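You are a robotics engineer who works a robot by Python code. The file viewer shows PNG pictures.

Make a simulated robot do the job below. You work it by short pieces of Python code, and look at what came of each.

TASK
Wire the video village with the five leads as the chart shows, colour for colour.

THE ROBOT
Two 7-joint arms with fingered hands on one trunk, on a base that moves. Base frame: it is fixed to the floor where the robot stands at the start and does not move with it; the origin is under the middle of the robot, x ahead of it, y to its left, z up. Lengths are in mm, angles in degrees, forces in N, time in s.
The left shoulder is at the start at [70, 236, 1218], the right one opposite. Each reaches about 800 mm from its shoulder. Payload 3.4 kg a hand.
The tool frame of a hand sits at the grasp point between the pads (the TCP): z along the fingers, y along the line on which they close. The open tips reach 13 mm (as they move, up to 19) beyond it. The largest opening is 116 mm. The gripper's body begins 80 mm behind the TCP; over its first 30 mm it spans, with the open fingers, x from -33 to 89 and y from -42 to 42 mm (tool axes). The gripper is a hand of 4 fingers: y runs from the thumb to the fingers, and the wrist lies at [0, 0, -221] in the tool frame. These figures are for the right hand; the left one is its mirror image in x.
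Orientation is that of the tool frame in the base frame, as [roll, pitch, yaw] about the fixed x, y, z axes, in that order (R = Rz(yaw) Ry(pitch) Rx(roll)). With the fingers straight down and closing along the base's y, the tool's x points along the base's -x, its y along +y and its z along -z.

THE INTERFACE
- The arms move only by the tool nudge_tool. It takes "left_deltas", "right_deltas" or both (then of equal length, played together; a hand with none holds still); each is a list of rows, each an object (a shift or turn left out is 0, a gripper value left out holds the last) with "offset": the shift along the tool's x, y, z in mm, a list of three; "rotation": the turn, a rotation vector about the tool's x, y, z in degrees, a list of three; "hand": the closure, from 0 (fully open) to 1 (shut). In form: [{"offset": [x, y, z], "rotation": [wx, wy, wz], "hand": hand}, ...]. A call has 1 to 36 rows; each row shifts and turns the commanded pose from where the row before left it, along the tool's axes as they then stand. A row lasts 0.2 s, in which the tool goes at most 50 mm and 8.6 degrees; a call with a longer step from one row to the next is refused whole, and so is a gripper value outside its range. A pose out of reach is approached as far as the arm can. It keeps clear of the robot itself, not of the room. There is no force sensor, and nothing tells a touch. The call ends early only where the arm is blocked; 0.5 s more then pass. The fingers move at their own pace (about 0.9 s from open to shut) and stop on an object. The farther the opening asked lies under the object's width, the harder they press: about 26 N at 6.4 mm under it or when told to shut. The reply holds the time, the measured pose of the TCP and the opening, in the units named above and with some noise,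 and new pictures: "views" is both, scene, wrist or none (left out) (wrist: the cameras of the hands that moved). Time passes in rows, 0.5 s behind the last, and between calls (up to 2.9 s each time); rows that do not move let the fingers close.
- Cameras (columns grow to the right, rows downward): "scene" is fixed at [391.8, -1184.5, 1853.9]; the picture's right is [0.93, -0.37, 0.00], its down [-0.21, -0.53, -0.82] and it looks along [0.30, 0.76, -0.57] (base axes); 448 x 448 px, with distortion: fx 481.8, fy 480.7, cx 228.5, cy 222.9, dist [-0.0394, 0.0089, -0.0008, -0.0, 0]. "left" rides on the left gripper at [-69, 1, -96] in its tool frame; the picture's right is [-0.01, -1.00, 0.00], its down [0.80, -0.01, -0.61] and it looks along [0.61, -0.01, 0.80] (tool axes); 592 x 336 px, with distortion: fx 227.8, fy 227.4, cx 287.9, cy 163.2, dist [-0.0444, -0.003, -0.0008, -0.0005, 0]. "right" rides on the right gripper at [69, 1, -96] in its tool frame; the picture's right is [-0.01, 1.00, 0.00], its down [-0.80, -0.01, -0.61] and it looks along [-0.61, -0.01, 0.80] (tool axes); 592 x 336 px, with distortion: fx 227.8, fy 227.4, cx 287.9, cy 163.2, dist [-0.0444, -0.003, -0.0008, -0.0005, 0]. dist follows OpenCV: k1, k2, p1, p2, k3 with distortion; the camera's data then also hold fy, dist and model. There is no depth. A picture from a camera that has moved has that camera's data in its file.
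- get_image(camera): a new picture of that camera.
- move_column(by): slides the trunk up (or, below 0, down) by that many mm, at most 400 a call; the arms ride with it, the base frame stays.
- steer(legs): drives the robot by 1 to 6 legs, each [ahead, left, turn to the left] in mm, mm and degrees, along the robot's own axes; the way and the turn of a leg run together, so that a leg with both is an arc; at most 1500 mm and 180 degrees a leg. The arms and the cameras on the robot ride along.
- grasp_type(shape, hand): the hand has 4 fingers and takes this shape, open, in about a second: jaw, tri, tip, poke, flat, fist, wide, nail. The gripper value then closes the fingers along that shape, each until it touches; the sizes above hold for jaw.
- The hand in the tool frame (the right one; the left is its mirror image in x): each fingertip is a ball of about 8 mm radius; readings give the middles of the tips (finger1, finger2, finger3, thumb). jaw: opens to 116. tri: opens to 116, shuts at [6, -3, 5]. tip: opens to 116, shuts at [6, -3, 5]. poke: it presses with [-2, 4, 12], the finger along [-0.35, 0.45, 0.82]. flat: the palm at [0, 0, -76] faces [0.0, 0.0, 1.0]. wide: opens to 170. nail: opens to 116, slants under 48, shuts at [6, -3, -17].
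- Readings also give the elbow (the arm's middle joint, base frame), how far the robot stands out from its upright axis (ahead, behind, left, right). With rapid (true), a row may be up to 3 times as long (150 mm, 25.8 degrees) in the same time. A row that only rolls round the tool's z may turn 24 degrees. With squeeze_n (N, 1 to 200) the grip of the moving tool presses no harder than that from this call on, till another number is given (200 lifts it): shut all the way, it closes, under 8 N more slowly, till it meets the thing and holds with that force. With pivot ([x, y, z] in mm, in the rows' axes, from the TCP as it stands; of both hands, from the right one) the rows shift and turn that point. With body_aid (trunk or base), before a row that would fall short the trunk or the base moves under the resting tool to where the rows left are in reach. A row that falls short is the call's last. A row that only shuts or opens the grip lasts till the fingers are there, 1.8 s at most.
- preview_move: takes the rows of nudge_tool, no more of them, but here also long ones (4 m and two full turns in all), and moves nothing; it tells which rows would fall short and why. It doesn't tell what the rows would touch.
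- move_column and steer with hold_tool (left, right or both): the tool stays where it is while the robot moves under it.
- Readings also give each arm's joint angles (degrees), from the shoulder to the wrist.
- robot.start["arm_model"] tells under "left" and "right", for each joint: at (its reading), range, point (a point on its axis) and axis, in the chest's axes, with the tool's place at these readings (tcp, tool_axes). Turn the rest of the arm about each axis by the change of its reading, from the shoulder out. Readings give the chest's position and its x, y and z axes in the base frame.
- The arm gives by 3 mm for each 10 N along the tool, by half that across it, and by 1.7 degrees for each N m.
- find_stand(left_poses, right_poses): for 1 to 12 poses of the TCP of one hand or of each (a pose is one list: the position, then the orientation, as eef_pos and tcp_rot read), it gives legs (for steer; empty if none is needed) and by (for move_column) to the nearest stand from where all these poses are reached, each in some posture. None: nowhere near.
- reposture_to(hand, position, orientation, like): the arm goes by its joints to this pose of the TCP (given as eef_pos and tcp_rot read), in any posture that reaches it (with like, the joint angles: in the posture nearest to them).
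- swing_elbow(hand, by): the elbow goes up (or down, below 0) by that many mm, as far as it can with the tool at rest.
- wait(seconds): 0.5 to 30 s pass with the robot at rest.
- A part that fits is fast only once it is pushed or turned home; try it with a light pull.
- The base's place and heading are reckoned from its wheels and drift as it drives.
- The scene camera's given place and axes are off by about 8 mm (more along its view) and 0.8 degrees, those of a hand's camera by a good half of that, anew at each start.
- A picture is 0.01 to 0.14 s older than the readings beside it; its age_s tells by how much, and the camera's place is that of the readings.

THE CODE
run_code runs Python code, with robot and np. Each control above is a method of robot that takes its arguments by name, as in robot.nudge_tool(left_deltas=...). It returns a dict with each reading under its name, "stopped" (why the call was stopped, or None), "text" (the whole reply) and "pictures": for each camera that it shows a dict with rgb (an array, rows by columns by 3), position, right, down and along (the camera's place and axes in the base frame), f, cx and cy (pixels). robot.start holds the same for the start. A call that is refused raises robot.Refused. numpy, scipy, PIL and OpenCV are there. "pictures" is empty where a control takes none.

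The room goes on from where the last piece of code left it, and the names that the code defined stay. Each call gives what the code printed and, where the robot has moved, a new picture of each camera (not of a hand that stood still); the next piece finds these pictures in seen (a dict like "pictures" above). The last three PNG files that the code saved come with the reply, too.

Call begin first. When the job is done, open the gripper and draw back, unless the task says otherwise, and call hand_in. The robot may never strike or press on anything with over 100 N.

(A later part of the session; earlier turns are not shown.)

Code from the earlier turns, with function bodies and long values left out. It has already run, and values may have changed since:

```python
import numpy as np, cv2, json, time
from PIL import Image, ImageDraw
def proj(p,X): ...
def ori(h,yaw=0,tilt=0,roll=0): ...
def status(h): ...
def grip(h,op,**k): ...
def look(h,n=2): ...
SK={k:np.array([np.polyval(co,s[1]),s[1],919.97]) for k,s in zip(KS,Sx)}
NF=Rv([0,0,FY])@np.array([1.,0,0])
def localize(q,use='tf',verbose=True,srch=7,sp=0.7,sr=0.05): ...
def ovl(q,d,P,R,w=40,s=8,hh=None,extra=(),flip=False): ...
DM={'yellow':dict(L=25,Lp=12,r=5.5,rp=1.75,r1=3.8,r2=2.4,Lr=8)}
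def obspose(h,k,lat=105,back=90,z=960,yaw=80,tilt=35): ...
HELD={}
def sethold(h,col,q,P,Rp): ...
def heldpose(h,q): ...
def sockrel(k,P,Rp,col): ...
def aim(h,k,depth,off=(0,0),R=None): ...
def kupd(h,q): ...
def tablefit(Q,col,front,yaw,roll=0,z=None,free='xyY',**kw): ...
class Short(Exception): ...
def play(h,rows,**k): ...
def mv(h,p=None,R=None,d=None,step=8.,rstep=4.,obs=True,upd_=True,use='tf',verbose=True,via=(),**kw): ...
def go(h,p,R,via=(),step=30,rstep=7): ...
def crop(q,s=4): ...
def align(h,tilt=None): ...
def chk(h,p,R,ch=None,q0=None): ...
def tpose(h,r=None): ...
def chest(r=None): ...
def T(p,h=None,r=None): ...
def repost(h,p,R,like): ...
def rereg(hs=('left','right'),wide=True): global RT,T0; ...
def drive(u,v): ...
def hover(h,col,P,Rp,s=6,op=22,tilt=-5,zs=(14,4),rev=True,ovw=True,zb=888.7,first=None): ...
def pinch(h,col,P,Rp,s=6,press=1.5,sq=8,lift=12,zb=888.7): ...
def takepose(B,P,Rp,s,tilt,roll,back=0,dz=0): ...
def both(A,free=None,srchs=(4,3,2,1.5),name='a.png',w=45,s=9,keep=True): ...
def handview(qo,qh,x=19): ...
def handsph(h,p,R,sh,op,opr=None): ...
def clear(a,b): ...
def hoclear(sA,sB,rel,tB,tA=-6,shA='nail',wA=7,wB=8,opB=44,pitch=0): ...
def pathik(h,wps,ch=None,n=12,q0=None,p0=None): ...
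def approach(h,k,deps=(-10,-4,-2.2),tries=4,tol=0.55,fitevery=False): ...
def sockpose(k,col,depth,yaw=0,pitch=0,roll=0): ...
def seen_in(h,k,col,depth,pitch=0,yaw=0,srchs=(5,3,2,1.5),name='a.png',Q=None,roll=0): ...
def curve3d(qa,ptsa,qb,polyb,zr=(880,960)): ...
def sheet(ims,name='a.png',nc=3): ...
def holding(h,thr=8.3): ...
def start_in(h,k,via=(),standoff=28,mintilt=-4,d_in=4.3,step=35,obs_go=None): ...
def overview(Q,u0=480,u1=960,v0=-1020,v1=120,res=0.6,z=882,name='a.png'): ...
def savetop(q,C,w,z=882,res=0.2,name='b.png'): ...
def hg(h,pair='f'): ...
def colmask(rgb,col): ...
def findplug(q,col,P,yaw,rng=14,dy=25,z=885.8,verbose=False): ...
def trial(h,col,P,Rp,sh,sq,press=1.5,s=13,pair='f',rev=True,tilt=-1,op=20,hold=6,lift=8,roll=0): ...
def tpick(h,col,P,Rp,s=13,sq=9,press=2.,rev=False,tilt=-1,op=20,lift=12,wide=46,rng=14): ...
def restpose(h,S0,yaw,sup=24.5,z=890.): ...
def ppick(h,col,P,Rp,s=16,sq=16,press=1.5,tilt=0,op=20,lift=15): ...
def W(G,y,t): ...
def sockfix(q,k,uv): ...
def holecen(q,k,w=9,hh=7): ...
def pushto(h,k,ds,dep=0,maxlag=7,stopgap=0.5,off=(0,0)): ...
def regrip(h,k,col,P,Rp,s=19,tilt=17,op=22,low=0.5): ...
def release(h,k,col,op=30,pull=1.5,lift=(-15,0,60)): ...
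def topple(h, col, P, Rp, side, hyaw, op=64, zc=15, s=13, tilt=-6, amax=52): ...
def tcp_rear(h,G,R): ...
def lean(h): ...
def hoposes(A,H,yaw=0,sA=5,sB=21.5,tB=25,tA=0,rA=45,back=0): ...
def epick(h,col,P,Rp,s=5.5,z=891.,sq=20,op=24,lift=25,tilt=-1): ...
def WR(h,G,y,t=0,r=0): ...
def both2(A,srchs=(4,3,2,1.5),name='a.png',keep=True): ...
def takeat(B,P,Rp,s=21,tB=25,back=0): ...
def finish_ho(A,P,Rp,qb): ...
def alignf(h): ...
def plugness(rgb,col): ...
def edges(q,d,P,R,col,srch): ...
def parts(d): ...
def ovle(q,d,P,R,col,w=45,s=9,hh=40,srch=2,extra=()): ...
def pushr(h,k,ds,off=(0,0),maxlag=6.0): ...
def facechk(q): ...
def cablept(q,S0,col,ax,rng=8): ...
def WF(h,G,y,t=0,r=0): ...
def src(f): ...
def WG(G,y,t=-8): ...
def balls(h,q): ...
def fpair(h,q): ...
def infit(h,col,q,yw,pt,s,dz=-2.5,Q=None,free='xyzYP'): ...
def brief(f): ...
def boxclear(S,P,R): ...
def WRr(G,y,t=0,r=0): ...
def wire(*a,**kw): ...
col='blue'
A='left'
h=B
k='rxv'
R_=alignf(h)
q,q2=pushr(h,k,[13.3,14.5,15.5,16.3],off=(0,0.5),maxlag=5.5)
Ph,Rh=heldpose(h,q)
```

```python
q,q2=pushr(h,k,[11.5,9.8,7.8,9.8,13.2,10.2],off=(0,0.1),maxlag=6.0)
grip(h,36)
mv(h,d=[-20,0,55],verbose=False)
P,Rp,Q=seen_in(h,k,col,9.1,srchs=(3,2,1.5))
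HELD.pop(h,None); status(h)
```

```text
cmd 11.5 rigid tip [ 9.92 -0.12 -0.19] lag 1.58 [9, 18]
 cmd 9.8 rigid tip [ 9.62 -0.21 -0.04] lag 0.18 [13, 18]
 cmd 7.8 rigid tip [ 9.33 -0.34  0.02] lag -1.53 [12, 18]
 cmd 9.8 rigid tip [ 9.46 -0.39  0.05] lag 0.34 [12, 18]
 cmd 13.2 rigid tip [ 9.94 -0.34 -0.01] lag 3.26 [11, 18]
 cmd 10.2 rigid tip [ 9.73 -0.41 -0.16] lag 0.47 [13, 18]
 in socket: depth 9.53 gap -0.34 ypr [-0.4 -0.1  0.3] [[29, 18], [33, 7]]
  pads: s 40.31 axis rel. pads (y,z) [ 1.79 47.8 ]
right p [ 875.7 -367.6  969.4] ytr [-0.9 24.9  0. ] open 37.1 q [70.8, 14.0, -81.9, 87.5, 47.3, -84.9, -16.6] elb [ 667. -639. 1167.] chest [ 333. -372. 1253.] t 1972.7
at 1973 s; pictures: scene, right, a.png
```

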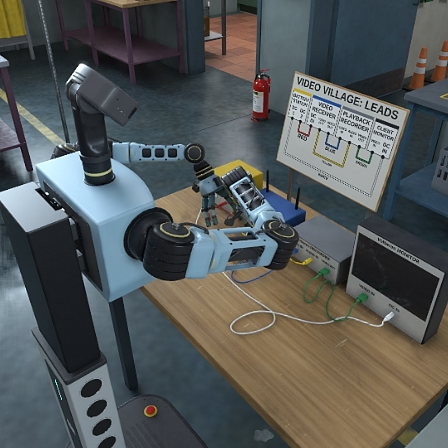

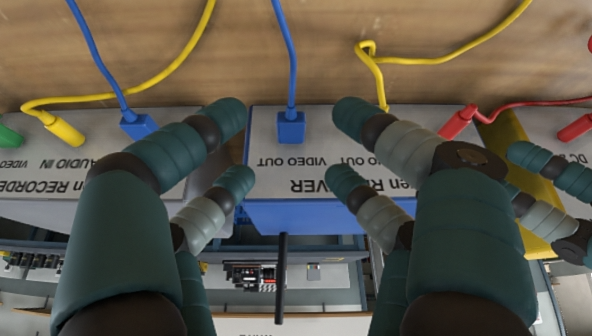

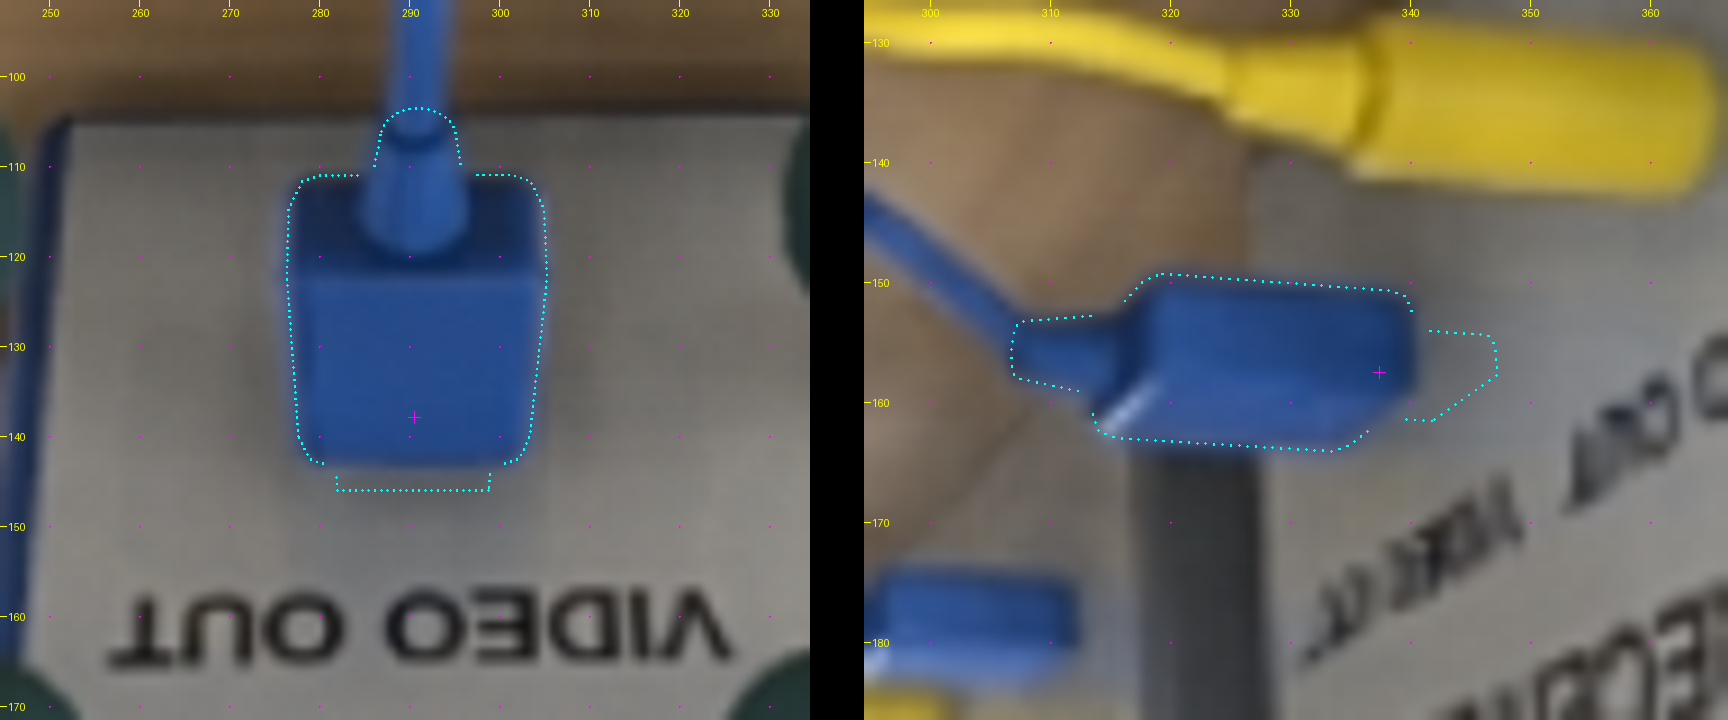

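```python
go('left',[800,-110,1010],ori('left',-20,5),via=[([820,-200,1010],ori('left',-60,22))])
V=[]
for v in (-20,-110,-190):
    go('left',[850,v,985],ori('left',0,5)); V.append(localize(look('left'),verbose=False))
go('left',[790,-40,1040],ori('left',0,0))
go('right',[850,-330,985],ori('right',0,8)); grip('right',116)
for v in (-270,-345,-430,-515,-590,-680,-770,-850):
    go('right',[850 if v>-650 else 835,v,985],ori('right',0,8)); V.append(localize(look('right'),verbose=False))
print([(q['loc'][1]) for q in V])
COL=dict(dc1='white',dc2='red',rxdc='red',rxa='yellow',rxv='blue',recvi='blue',reca='yellow',recvo='green',monv='green',mondc='white')
def vis(q,X):
    u=proj(q,X); 
    return 175<u[0]<400 and 20<u[1]<200 and q['tp'][1]-75<X[1]<q['tp'][1]+75
for kk in COL: print(kk,[i for i,q in enumerate(V) if vis(q,SK[kk]-NF*15)])
```

```text
left p [ 799.9 -107.5 1010.6] ytr [-20.1   4.8  -0.2] open 115.1 q [70.1, 62.5, -70.4, 109.7, 80.1, -90.1, -65.0] elb [ 554.  101. 1210.] chest [ 334. -371. 1253.] t 1975.5
left p [850.6 -23.4 981.7] ytr [-0.   5.2  0.2] open 115.1 q [67.8, 62.1, -69.7, 92.0, 77.2, -86.1, -61.9] elb [ 554.  101. 1202.] chest [ 333. -371. 1253.] t 1977.0
left p [ 849.3 -108.5  987.4] ytr [-0.   5.3  0.2] open 115.1 q [69.2, 53.2, -70.9, 96.6, 74.2, -89.5, -49.2] elb [ 586.   73. 1200.] chest [ 334. -370. 1254.] t 1978.4
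left p [ 849.8 -191.6  987.6] ytr [0.1 5.3 0.3] open 115.1 q [70.0, 41.5, -72.0, 95.5, 71.1, -92.4, -39.3] elb [ 620.   33. 1188.] chest [ 335. -372. 1254.] t 1979.4
left p [ 789.2  -38.8 1039.7] ytr [-0.  -0.  -0.1] open 115.1 q [70.3, 68.4, -65.5, 105.0, 84.6, -97.5, -55.4] elb [ 532.  113. 1224.] chest [ 334. -371. 1255.] t 1981.9
right p [ 849.2 -327.   984.5] ytr [-0.1  7.9 -0.2] open 37.1 q [73.8, 2.4, -77.0, 70.6, 63.3, -92.4, -24.9] elb [ 675. -585. 1185.] chest [ 334. -371. 1253.] t 1983.0
right p [ 850.9 -273.   985.5] ytr [-0.1  7.8 -0.1] open 114.9 q [75.3, -10.0, -77.2, 56.2, 62.1, -90.7, -26.4] elb [ 665. -528. 1193.] chest [ 334. -370. 1254.] t 1985.1
right p [ 851.5 -342.7  984.3] ytr [-0.2  8.   0.1] open 114.9 q [72.5, 5.6, -75.6, 74.1, 62.3, -93.3, -25.4] elb [ 674. -595. 1181.] chest [ 334. -370. 1254.] t 1986.2
right p [ 848.4 -431.4  986.6] ytr [-0.2  7.9  0.1] open 114.9 q [71.4, 22.8, -74.2, 89.0, 65.4, -93.9, -27.9] elb [ 664. -680. 1174.] chest [ 334. -370. 1253.] t 1987.5
right p [ 852.9 -515.9  982.3] ytr [-0.2  7.9  0.2] open 114.9 q [68.9, 36.5, -71.5, 95.4, 67.0, -92.1, -35.2] elb [ 631. -740. 1173.] chest [ 333. -372. 1252.] t 1988.6
right p [ 851.2 -590.1  987.5] ytr [-0.2  7.9  0.1] open 114.9 q [67.6, 48.3, -69.8, 99.1, 70.0, -89.7, -42.6] elb [ 599. -787. 1188.] chest [ 333. -372. 1254.] t 1989.8
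right p [ 835.3 -681.5  984.9] ytr [-0.2  7.9  0.1] open 114.9 q [64.0, 62.5, -66.7, 101.5, 73.7, -85.7, -53.4] elb [ 547. -833. 1199.] chest [ 333. -372. 1254.] t 1991.3
right p [ 831.9 -768.6  986. ] ytr [-0.2  7.9  0.1] open 114.9 q [61.8, 70.7, -64.2, 95.2, 77.8, -82.3, -67.2] elb [ 514. -853. 1212.] chest [ 334. -373. 1254.] t 1992.9
right p [ 835.7 -849.2  984.4] ytr [-0.2  7.9  0.2] open 114.9 q [60.8, 73.3, -62.3, 83.2, 80.9, -80.7, -81.7] elb [ 505. -855. 1216.] chest [ 334. -373. 1254.] t 1994.1
[[53, 11], [66, 14], [65, 10], [42, 24], [66, 25], [51, 17], [64, 29], [61, 20], [66, 14], [73, 14], [54, 8]]
dc1 [0, 1]
dc2 [1, 2]
rxdc [2, 3]
rxa [3, 4]
rxv [4, 5]
recvi [5, 6]
reca [6, 7]
recvo [7, 8]
monv [8, 9]
mondc [9, 10]
at 1994 s; pictures: scene, right, left
```

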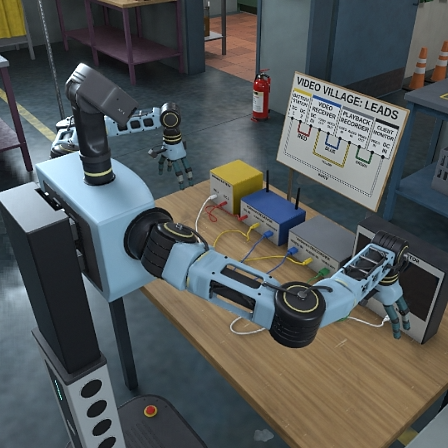

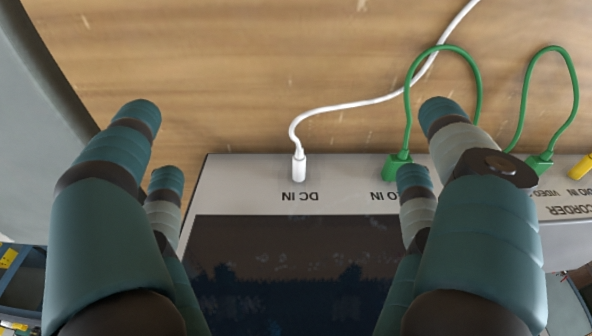

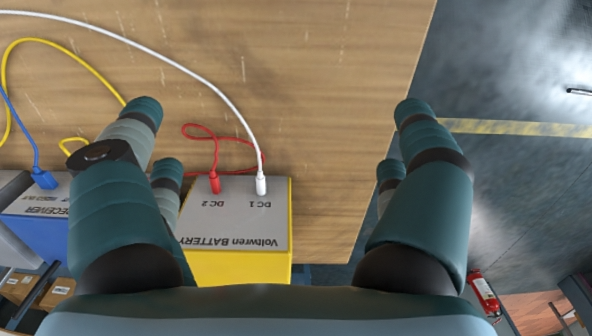

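```python
ims=[]
for kk,c in COL.items():
    Q=[q for q in V if vis(q,SK[kk]-NF*15)]
    print(kk,c,end=':')
    try: P,Rp,_=seen_in('right',kk,c,DM[c]['Lp'],Q=Q,srchs=(3,2,1.5),name='tmp.png')
    except Exception as e: print('err',e)
    P0,R0=sockpose(kk,c,DM[c]['Lp'])
    q=min(Q,key=lambda q:abs(q['tp'][1]-SK[kk][1]))
    ims.append(ovl(q,DM[c],P0,R0,26,7,32))
rows=[np.hstack([im[:440,:360] for im in ims[i:i+5]]) for i in (0,5)]
Image.fromarray(np.vstack(rows)).save('a.png')
import os
if os.path.exists('tmp.png'): os.remove('tmp.png')
```

```text
dc1 white: in socket: depth 10.01 gap -0.01 ypr [-0.3  0.5  0. ] [[53, 11], [66, 14]]
  pads: s 110.43 axis rel. pads (y,z) [44.72 56.06]
dc2 red: in socket: depth 10.17 gap -0.17 ypr [-0.6 -0.5 -0. ] [[66, 14], [65, 10]]
  pads: s 111.03 axis rel. pads (y,z) [18.11 60.61]
rxdc red: in socket: depth 9.84 gap 0.16 ypr [ 0.  -0.4  0. ] [[65, 10], [42, 24]]
  pads: s 107.93 axis rel. pads (y,z) [49.92 59.72]
rxa yellow: in socket: depth 13.37 gap 0.63 ypr [-0.3 -1.1 -0. ] [[42, 24], [66, 25]]
  pads: s 68.28 axis rel. pads (y,z) [-31.01  61.19]
rxv blue: in socket: depth 10.2 gap -1.0 ypr [0.4 1.6 2.2] [[66, 25], [51, 17]]
  pads: s 64.61 axis rel. pads (y,z) [-24.07  64.63]
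recvi blue: in socket: depth 10.17 gap -0.97 ypr [0.1 2.3 0.8] [[51, 17], [64, 29]]
  pads: s 64.32 axis rel. pads (y,z) [-47.26  67.74]
reca yellow: in socket: depth 12.91 gap 1.09 ypr [-0.7 -0.9 -0. ] [[64, 29], [61, 20]]
  pads: s 60.63 axis rel. pads (y,z) [-27.34  59.72]
recvo green: in socket: depth 9.95 gap -0.76 ypr [-0.7 -0.5  0. ] [[61, 20], [66, 14]]
  pads: s 63.52 axis rel. pads (y,z) [-18.55  64.04]
monv green: in socket: depth 9.76 gap -0.56 ypr [0.1 1.4 6.2] [[66, 14], [73, 14]]
  pads: s 74.28 axis rel. pads (y,z) [-67.6   64.41]
mondc white: in socket: depth 9.68 gap 0.32 ypr [1.5 0.9 0. ] [[73, 14], [54, 8]]
  pads: s 73.09 axis rel. pads (y,z) [-71.56  64.19]
at 1994 s; pictures: a.png
```

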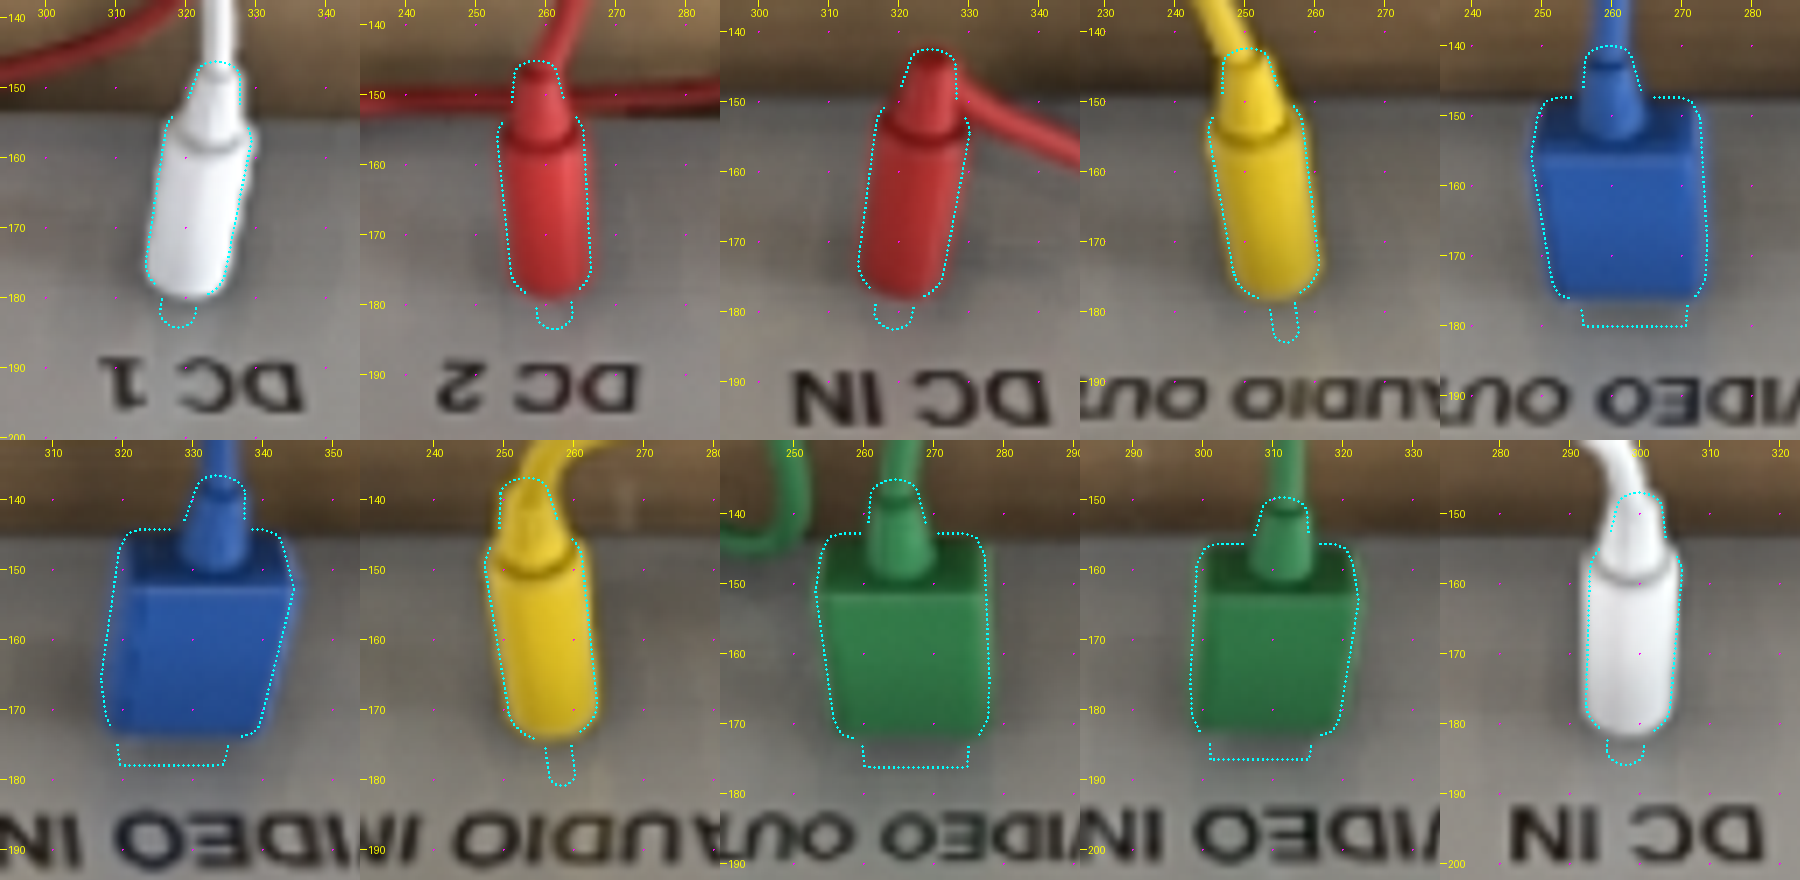

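```python
go('right',[865,-546,980],ori('right',0,8),via=[([800,-750,1010],ori('right',0,8))])
go('left',*obspose('left','reca',lat=135,z=968),via=[([790,-250,1030],ori('left',-50,15))])
P,Rp,Qa=seen_in('right','reca','yellow',13.8,srchs=(3,2,1.5),name='b.png')
go('left',*obspose('left','rxa',lat=135,z=968),via=[([820,-300,1010],ori('left',-80,30))])
go('right',[868,-306,980],ori('right',0,8),via=[([850,-430,995],ori('right',0,8))]) if False else None
grip('right',50)
go('right',[868,-306,980],ori('right',0,8),via=[([850,-430,995],ori('right',0,8))])
P,Rp,Qb=seen_in('right','rxa','yellow',13.8,srchs=(3,2,1.5),name='a.png')
print(DM['yellow'])
```

```text
right p [ 861.7 -545.1  980.7] ytr [-0.2  8.3 -0.2] open 114.9 q [68.4, 39.8, -70.9, 94.7, 67.3, -90.8, -38.8] elb [ 622. -755. 1180.] chest [ 334. -373. 1253.] t 1997.2
left p [ 844.  -410.1  968.2] ytr [-81.1  35.1  -0.1] open 115.1 q [62.6, 25.8, -72.1, 87.8, 80.4, -61.8, -117.1] elb [ 641.  -35. 1141.] chest [ 335. -374. 1253.] t 2001.5
 in socket: depth 13.27 gap 0.72 ypr [-0.5  1.8  0. ] [[53, 17], [22, 11]]
  pads: s 48.84 axis rel. pads (y,z) [ 1.24 61.07]
left p [ 852.1 -168.2  966.9] ytr [-81.2  34.9  -0. ] open 115.1 q [55.7, 56.7, -61.6, 89.7, 101.1, -68.4, -148.7] elb [ 559.   88. 1167.] chest [ 335. -373. 1252.] t 2004.7
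right p [ 872.7 -306.8  977.7] ytr [-0.4  8.  -0.1] open 49.7 q [74.4, -5.2, -75.9, 57.2, 61.4, -90.0, -30.2] elb [ 669. -547. 1186.] chest [ 335. -371. 1253.] t 2009.5
 in socket: depth 13.66 gap 0.34 ypr [ 0.3 -0.2 -0. ] [[29, 19], [71, 5]]
  pads: s 43.89 axis rel. pads (y,z) [ 1.53 55.69]
{'L': 27.5, 'Lp': 14, 'r': 5.75, 'rp': 1.75, 'r1': 4.1, 'r2': 2.7, 'Lr': 9.5}
at 2010 s; pictures: scene, right, left, b.png, a.png
```

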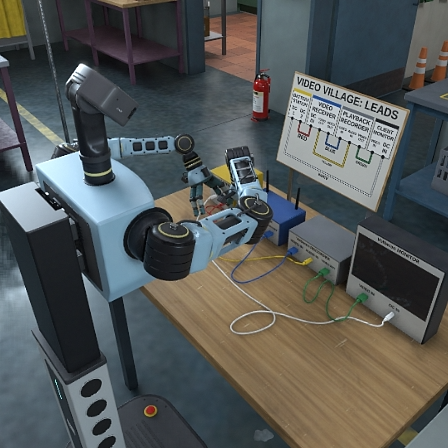

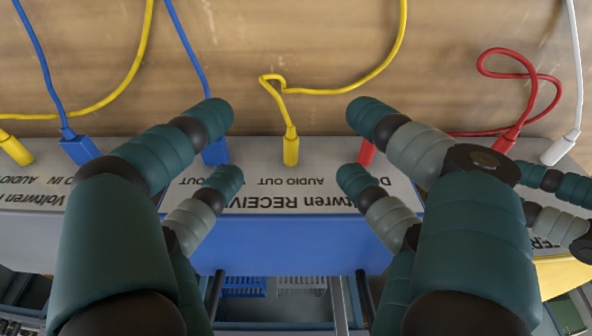

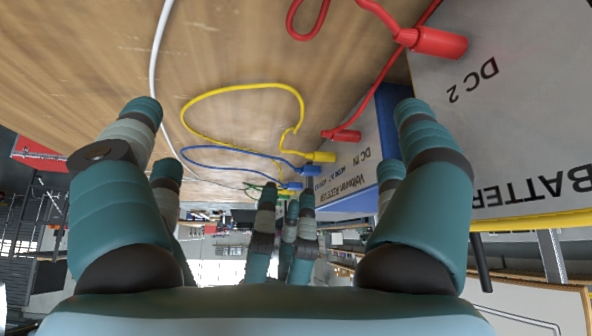

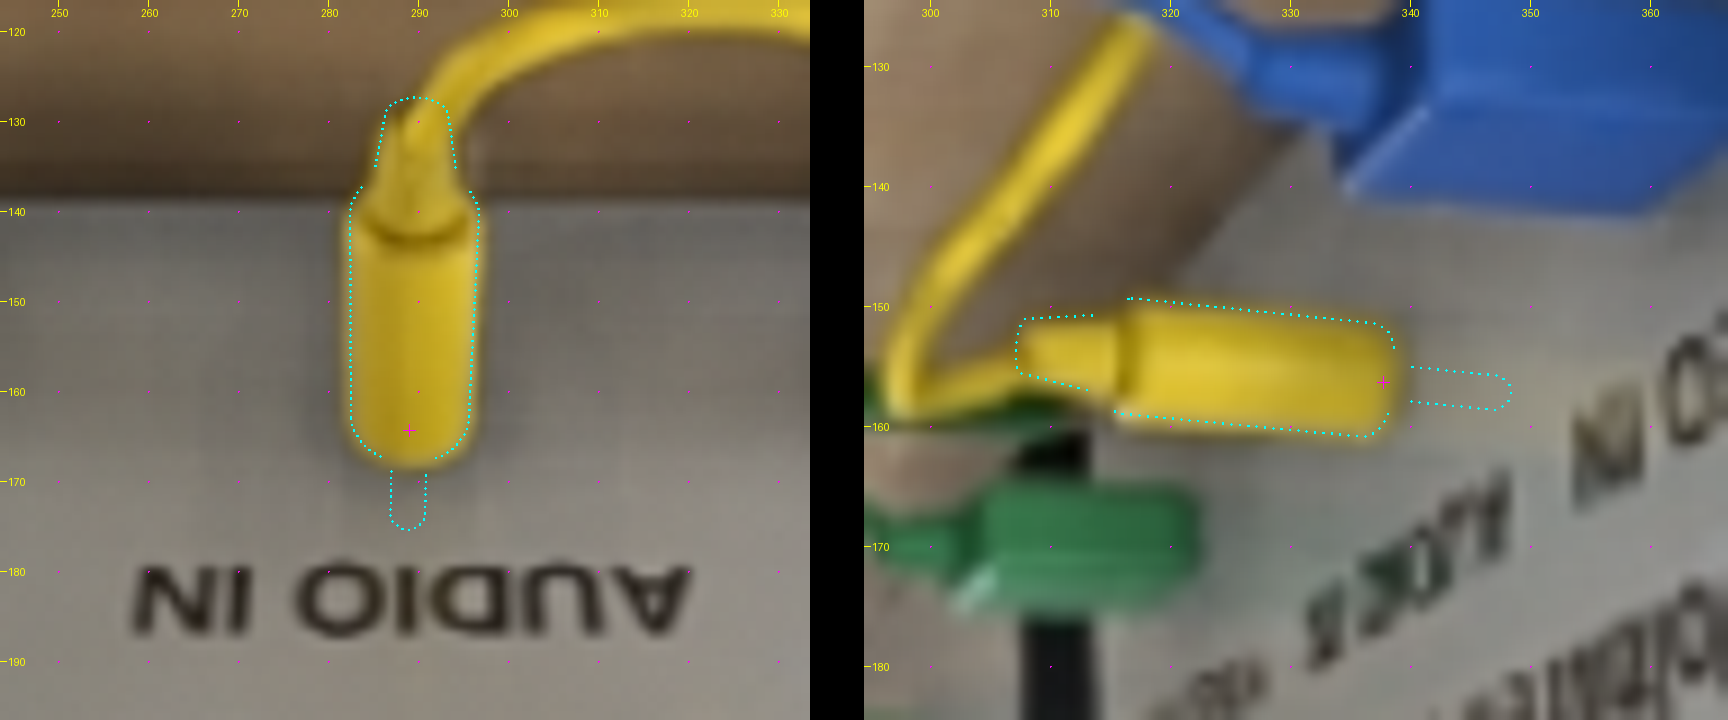

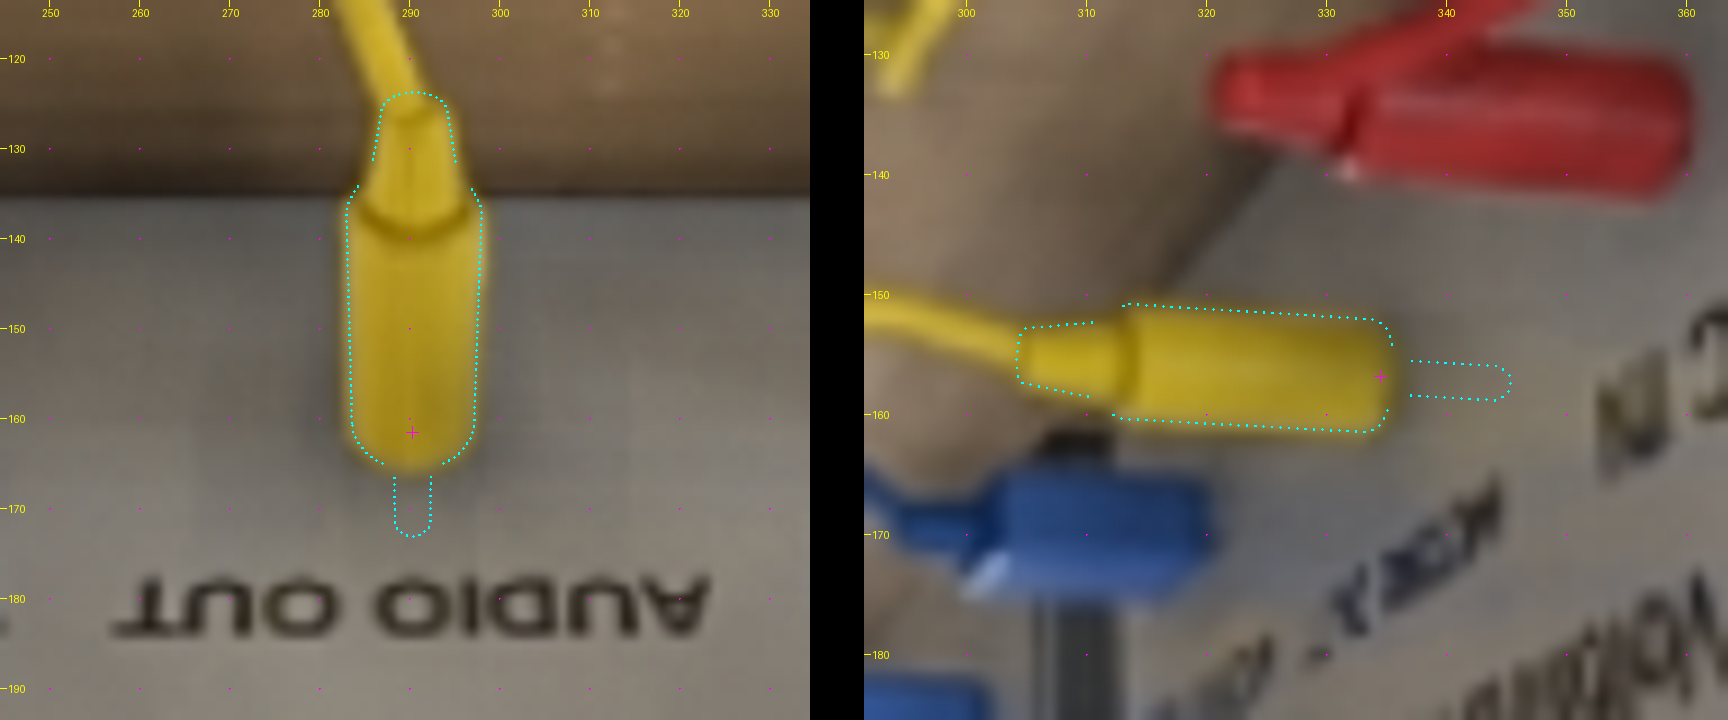

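```python
go('left',[760,-110,1060],ori('left',-10,0),via=[([810,-150,1030],ori('left',-65,25))])
go('right',[800,-520,1080],ori('right',0,35),via=[([820,-360,1030],ori('right',0,15))])
grip('right',116); grip('left',116)
qc=look('right')
Image.fromarray(qc['rgb']).rotate(180).resize((1776,1008),Image.BICUBIC).save('b.png')
go('right',[730,-580,1070],ori('right',0,-5))
drive(200,-400)
ql=localize(look('left'));qr=localize(look('right'))
qs=robot.get_image(camera='scene')['pictures']['scene']
Image.fromarray(qs['rgb']).crop((180,60,448,380)).resize((1340,1600),Image.BICUBIC).save('a.png')
status('left');status('right')
```

```text
left p [ 759.4 -109.4 1062.5] ytr [-9.7 -0.1 -0.4] open 115.1 q [72.4, 63.9, -64.0, 115.5, 87.4, -102.1, -50.1] elb [ 550.  103. 1221.] chest [ 335. -371. 1252.] t 2012.4
right p [ 797.9 -519.  1083.2] ytr [ 0.1 35.1  0. ] open 49.7 q [73.2, 52.4, -70.5, 133.7, 52.2, -93.0, -15.3] elb [ 591. -800. 1206.] chest [ 334. -372. 1250.] t 2015.1
right p [ 733.  -581.7 1068. ] ytr [ 0.3 -5.   0.1] open 115.1 q [74.0, 55.8, -65.1, 117.3, 91.5, -106.7, -30.0] elb [ 579. -812. 1217.] chest [ 334. -372. 1253.] t 2018.8
 reg left [ 1.07  0.69  0.09  0.01 -0.1   0.  ] [203, 0] 0.04
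 reg right [ 2.15  0.74 -0.07  0.03 -0.05  0.02] [86, 0] 0.07
 reg left [-0.66  0.04 -0.   -0.01 -0.12 -0.02] [204, 0] 0.05
 reg right [ 0.23 -0.03 -0.11  0.04 -0.07  0.01] [86, 0] 0.07
chest [ 202.4 -398.8 1252.4] yaw -0.19
loc left [-0.32 -0.1   0.15  0.01 -0.06 -0.02] [203, 0] 0.05 tcp [ 626.97 -138.54 1062.01] [-9.98 -0.05 -0.21]
loc right [ 0.46  0.01 -0.06  0.03 -0.04  0.02] [86, 0] 0.07 tcp [ 599.48 -610.57 1067.16] [ 0.1  -4.82  0.1 ]
left p [ 627.  -138.1 1062.1] ytr [-10.   -0.2  -0.2] open 115.1 q [72.3, 63.9, -64.0, 115.4, 87.3, -102.2, -50.3] elb [ 417.   76. 1222.] chest [ 202. -399. 1252.] t 2021.0
right p [ 598.9 -610.2 1066.7] ytr [ 0.2 -4.8  0.1] open 115.1 q [74.0, 55.9, -65.1, 117.4, 91.5, -106.6, -29.9] elb [ 447. -841. 1216.] chest [ 202. -399. 1252.] t 2021.0
at 2021 s; pictures: scene, right, left, b.png, a.png
```

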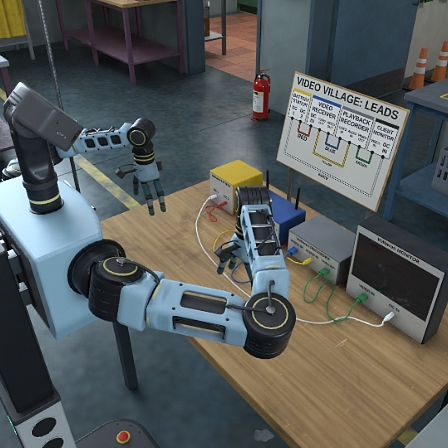

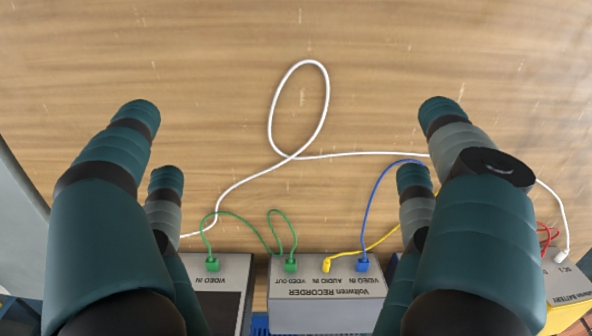

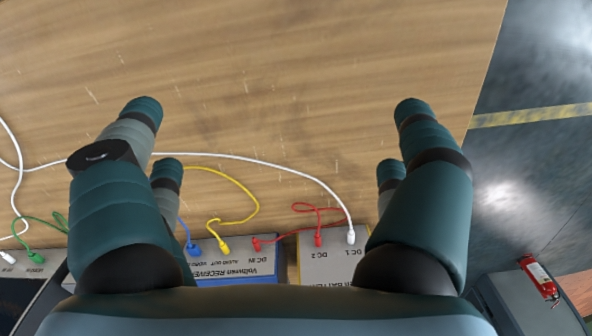

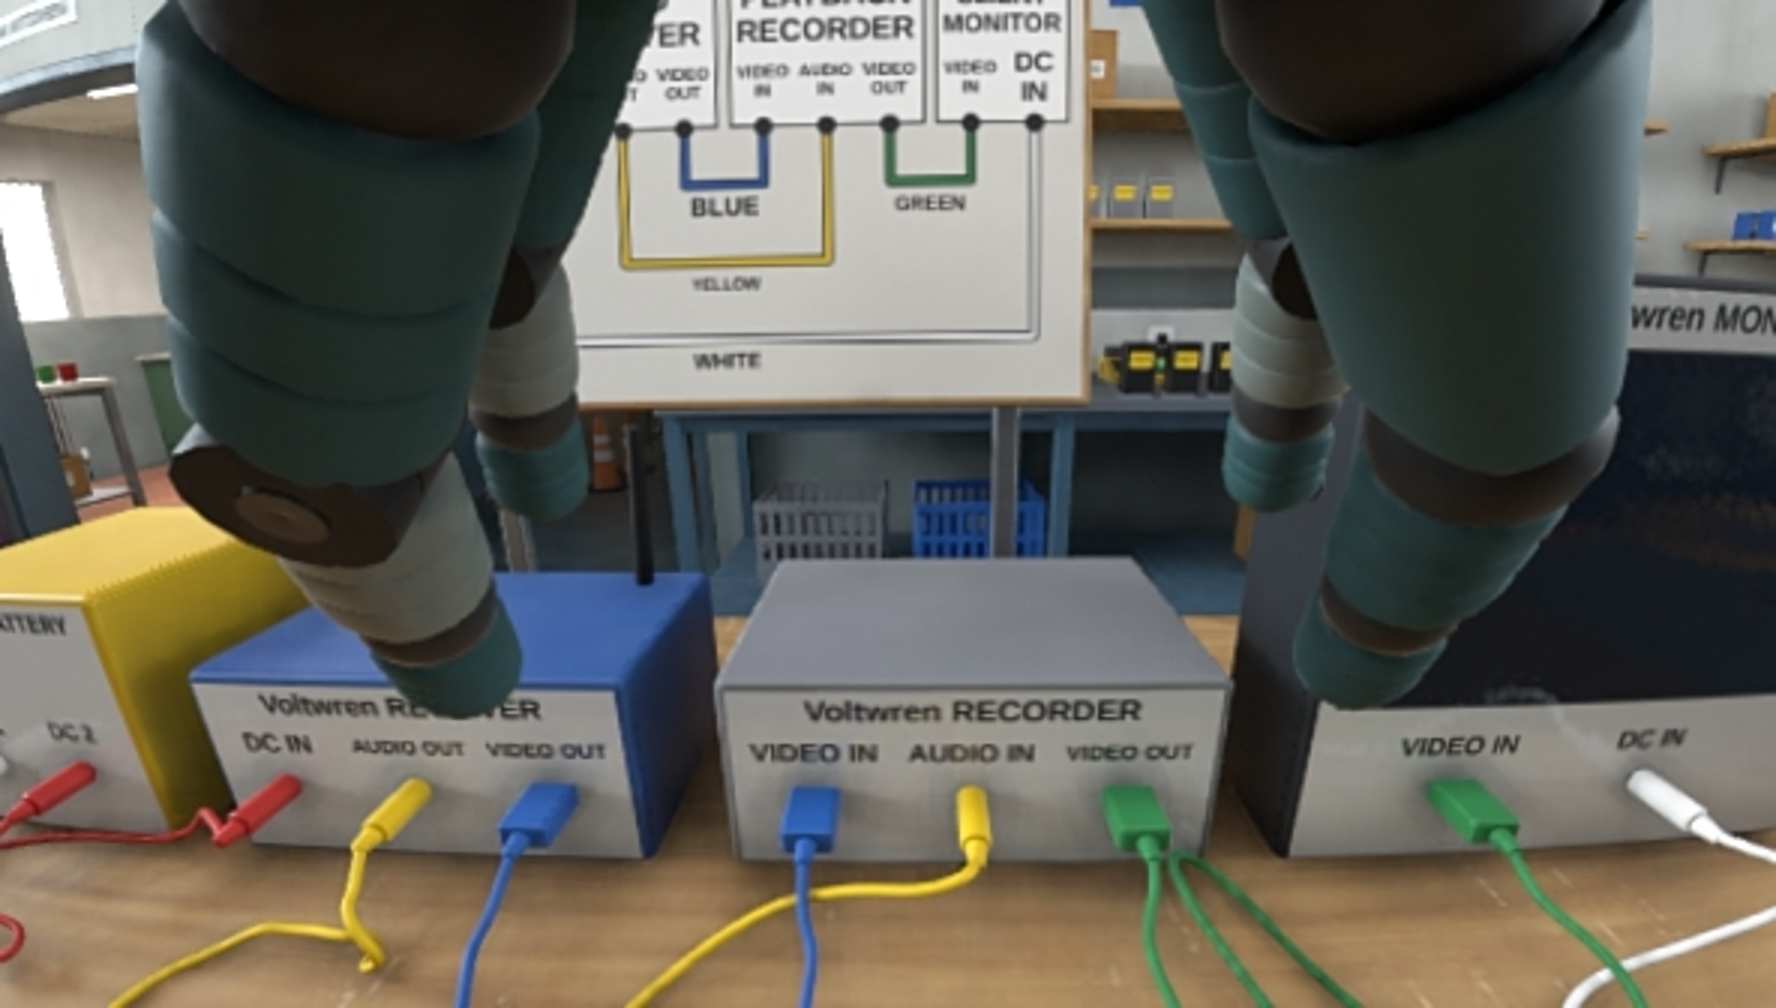

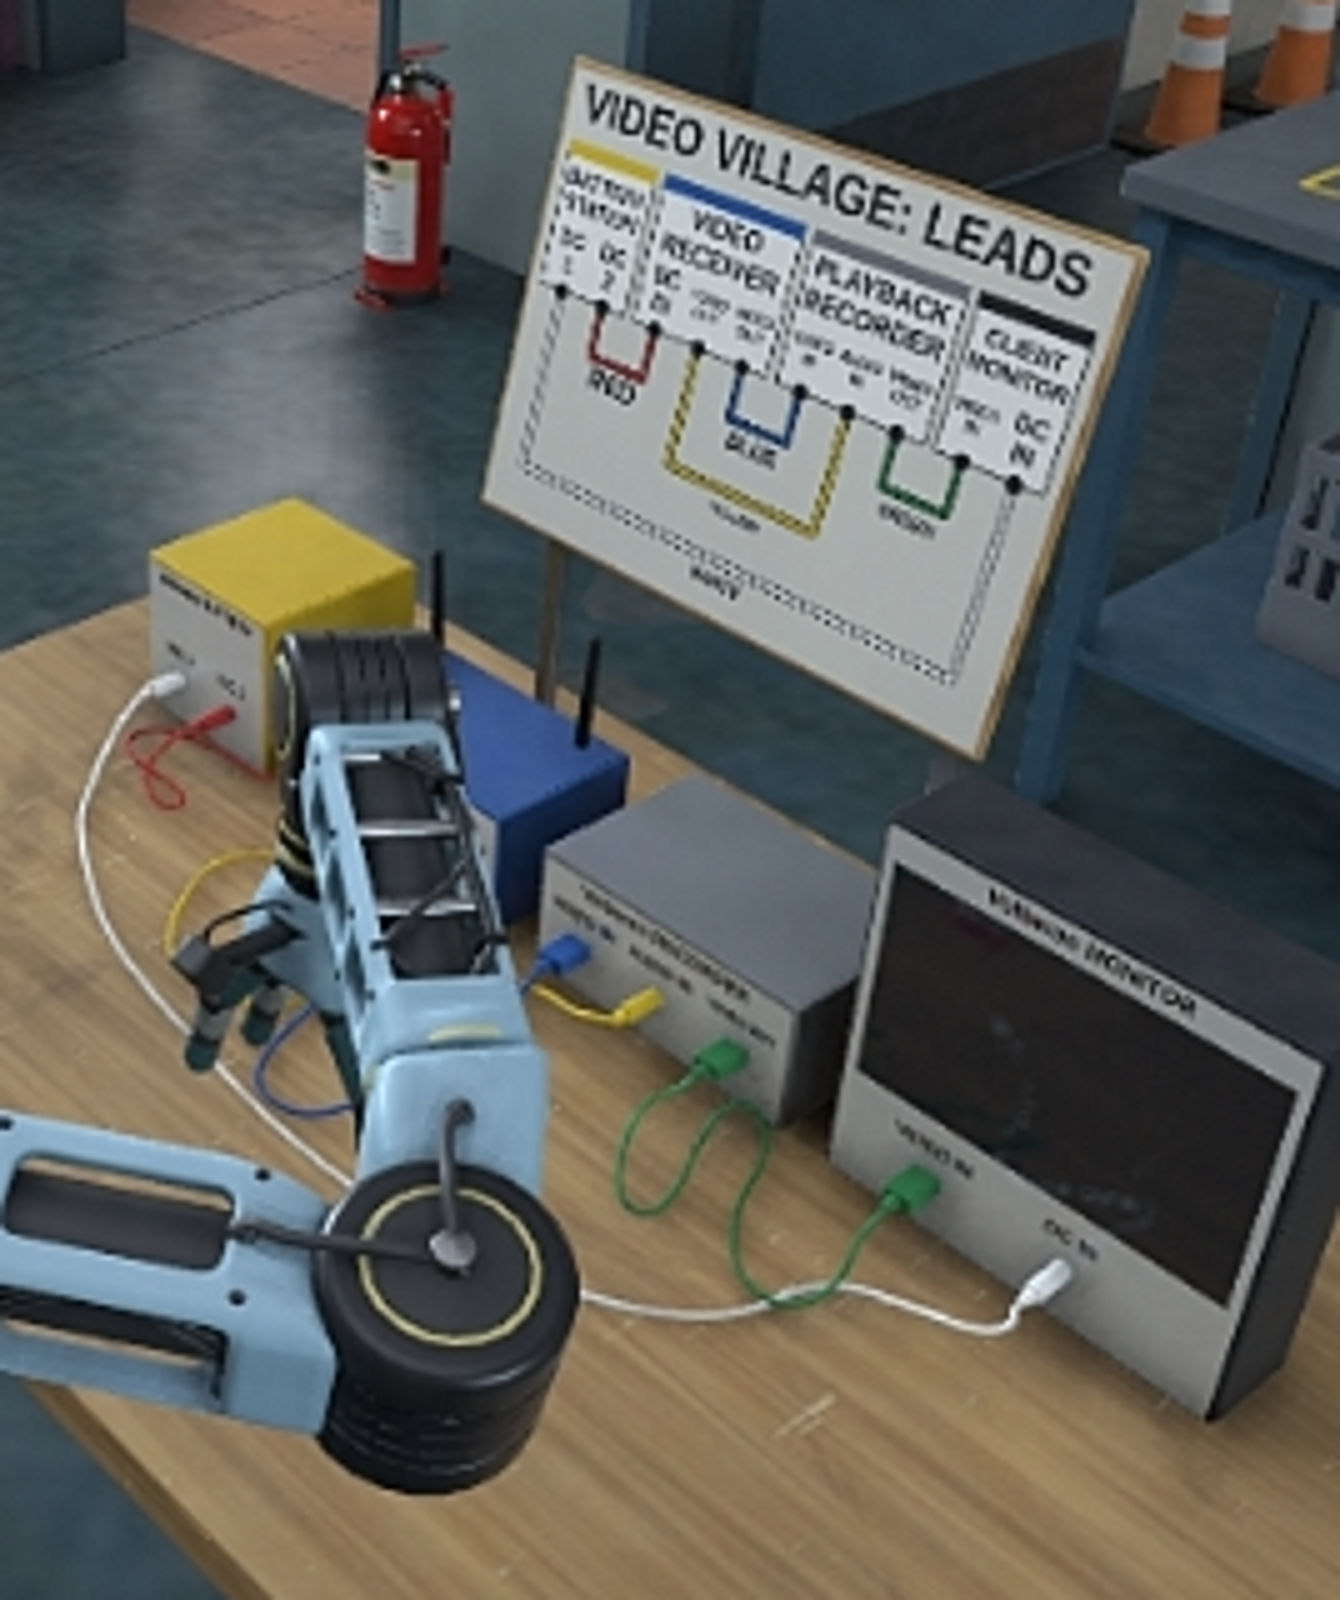

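Request:
hand_in()

```text
Handed in.
```

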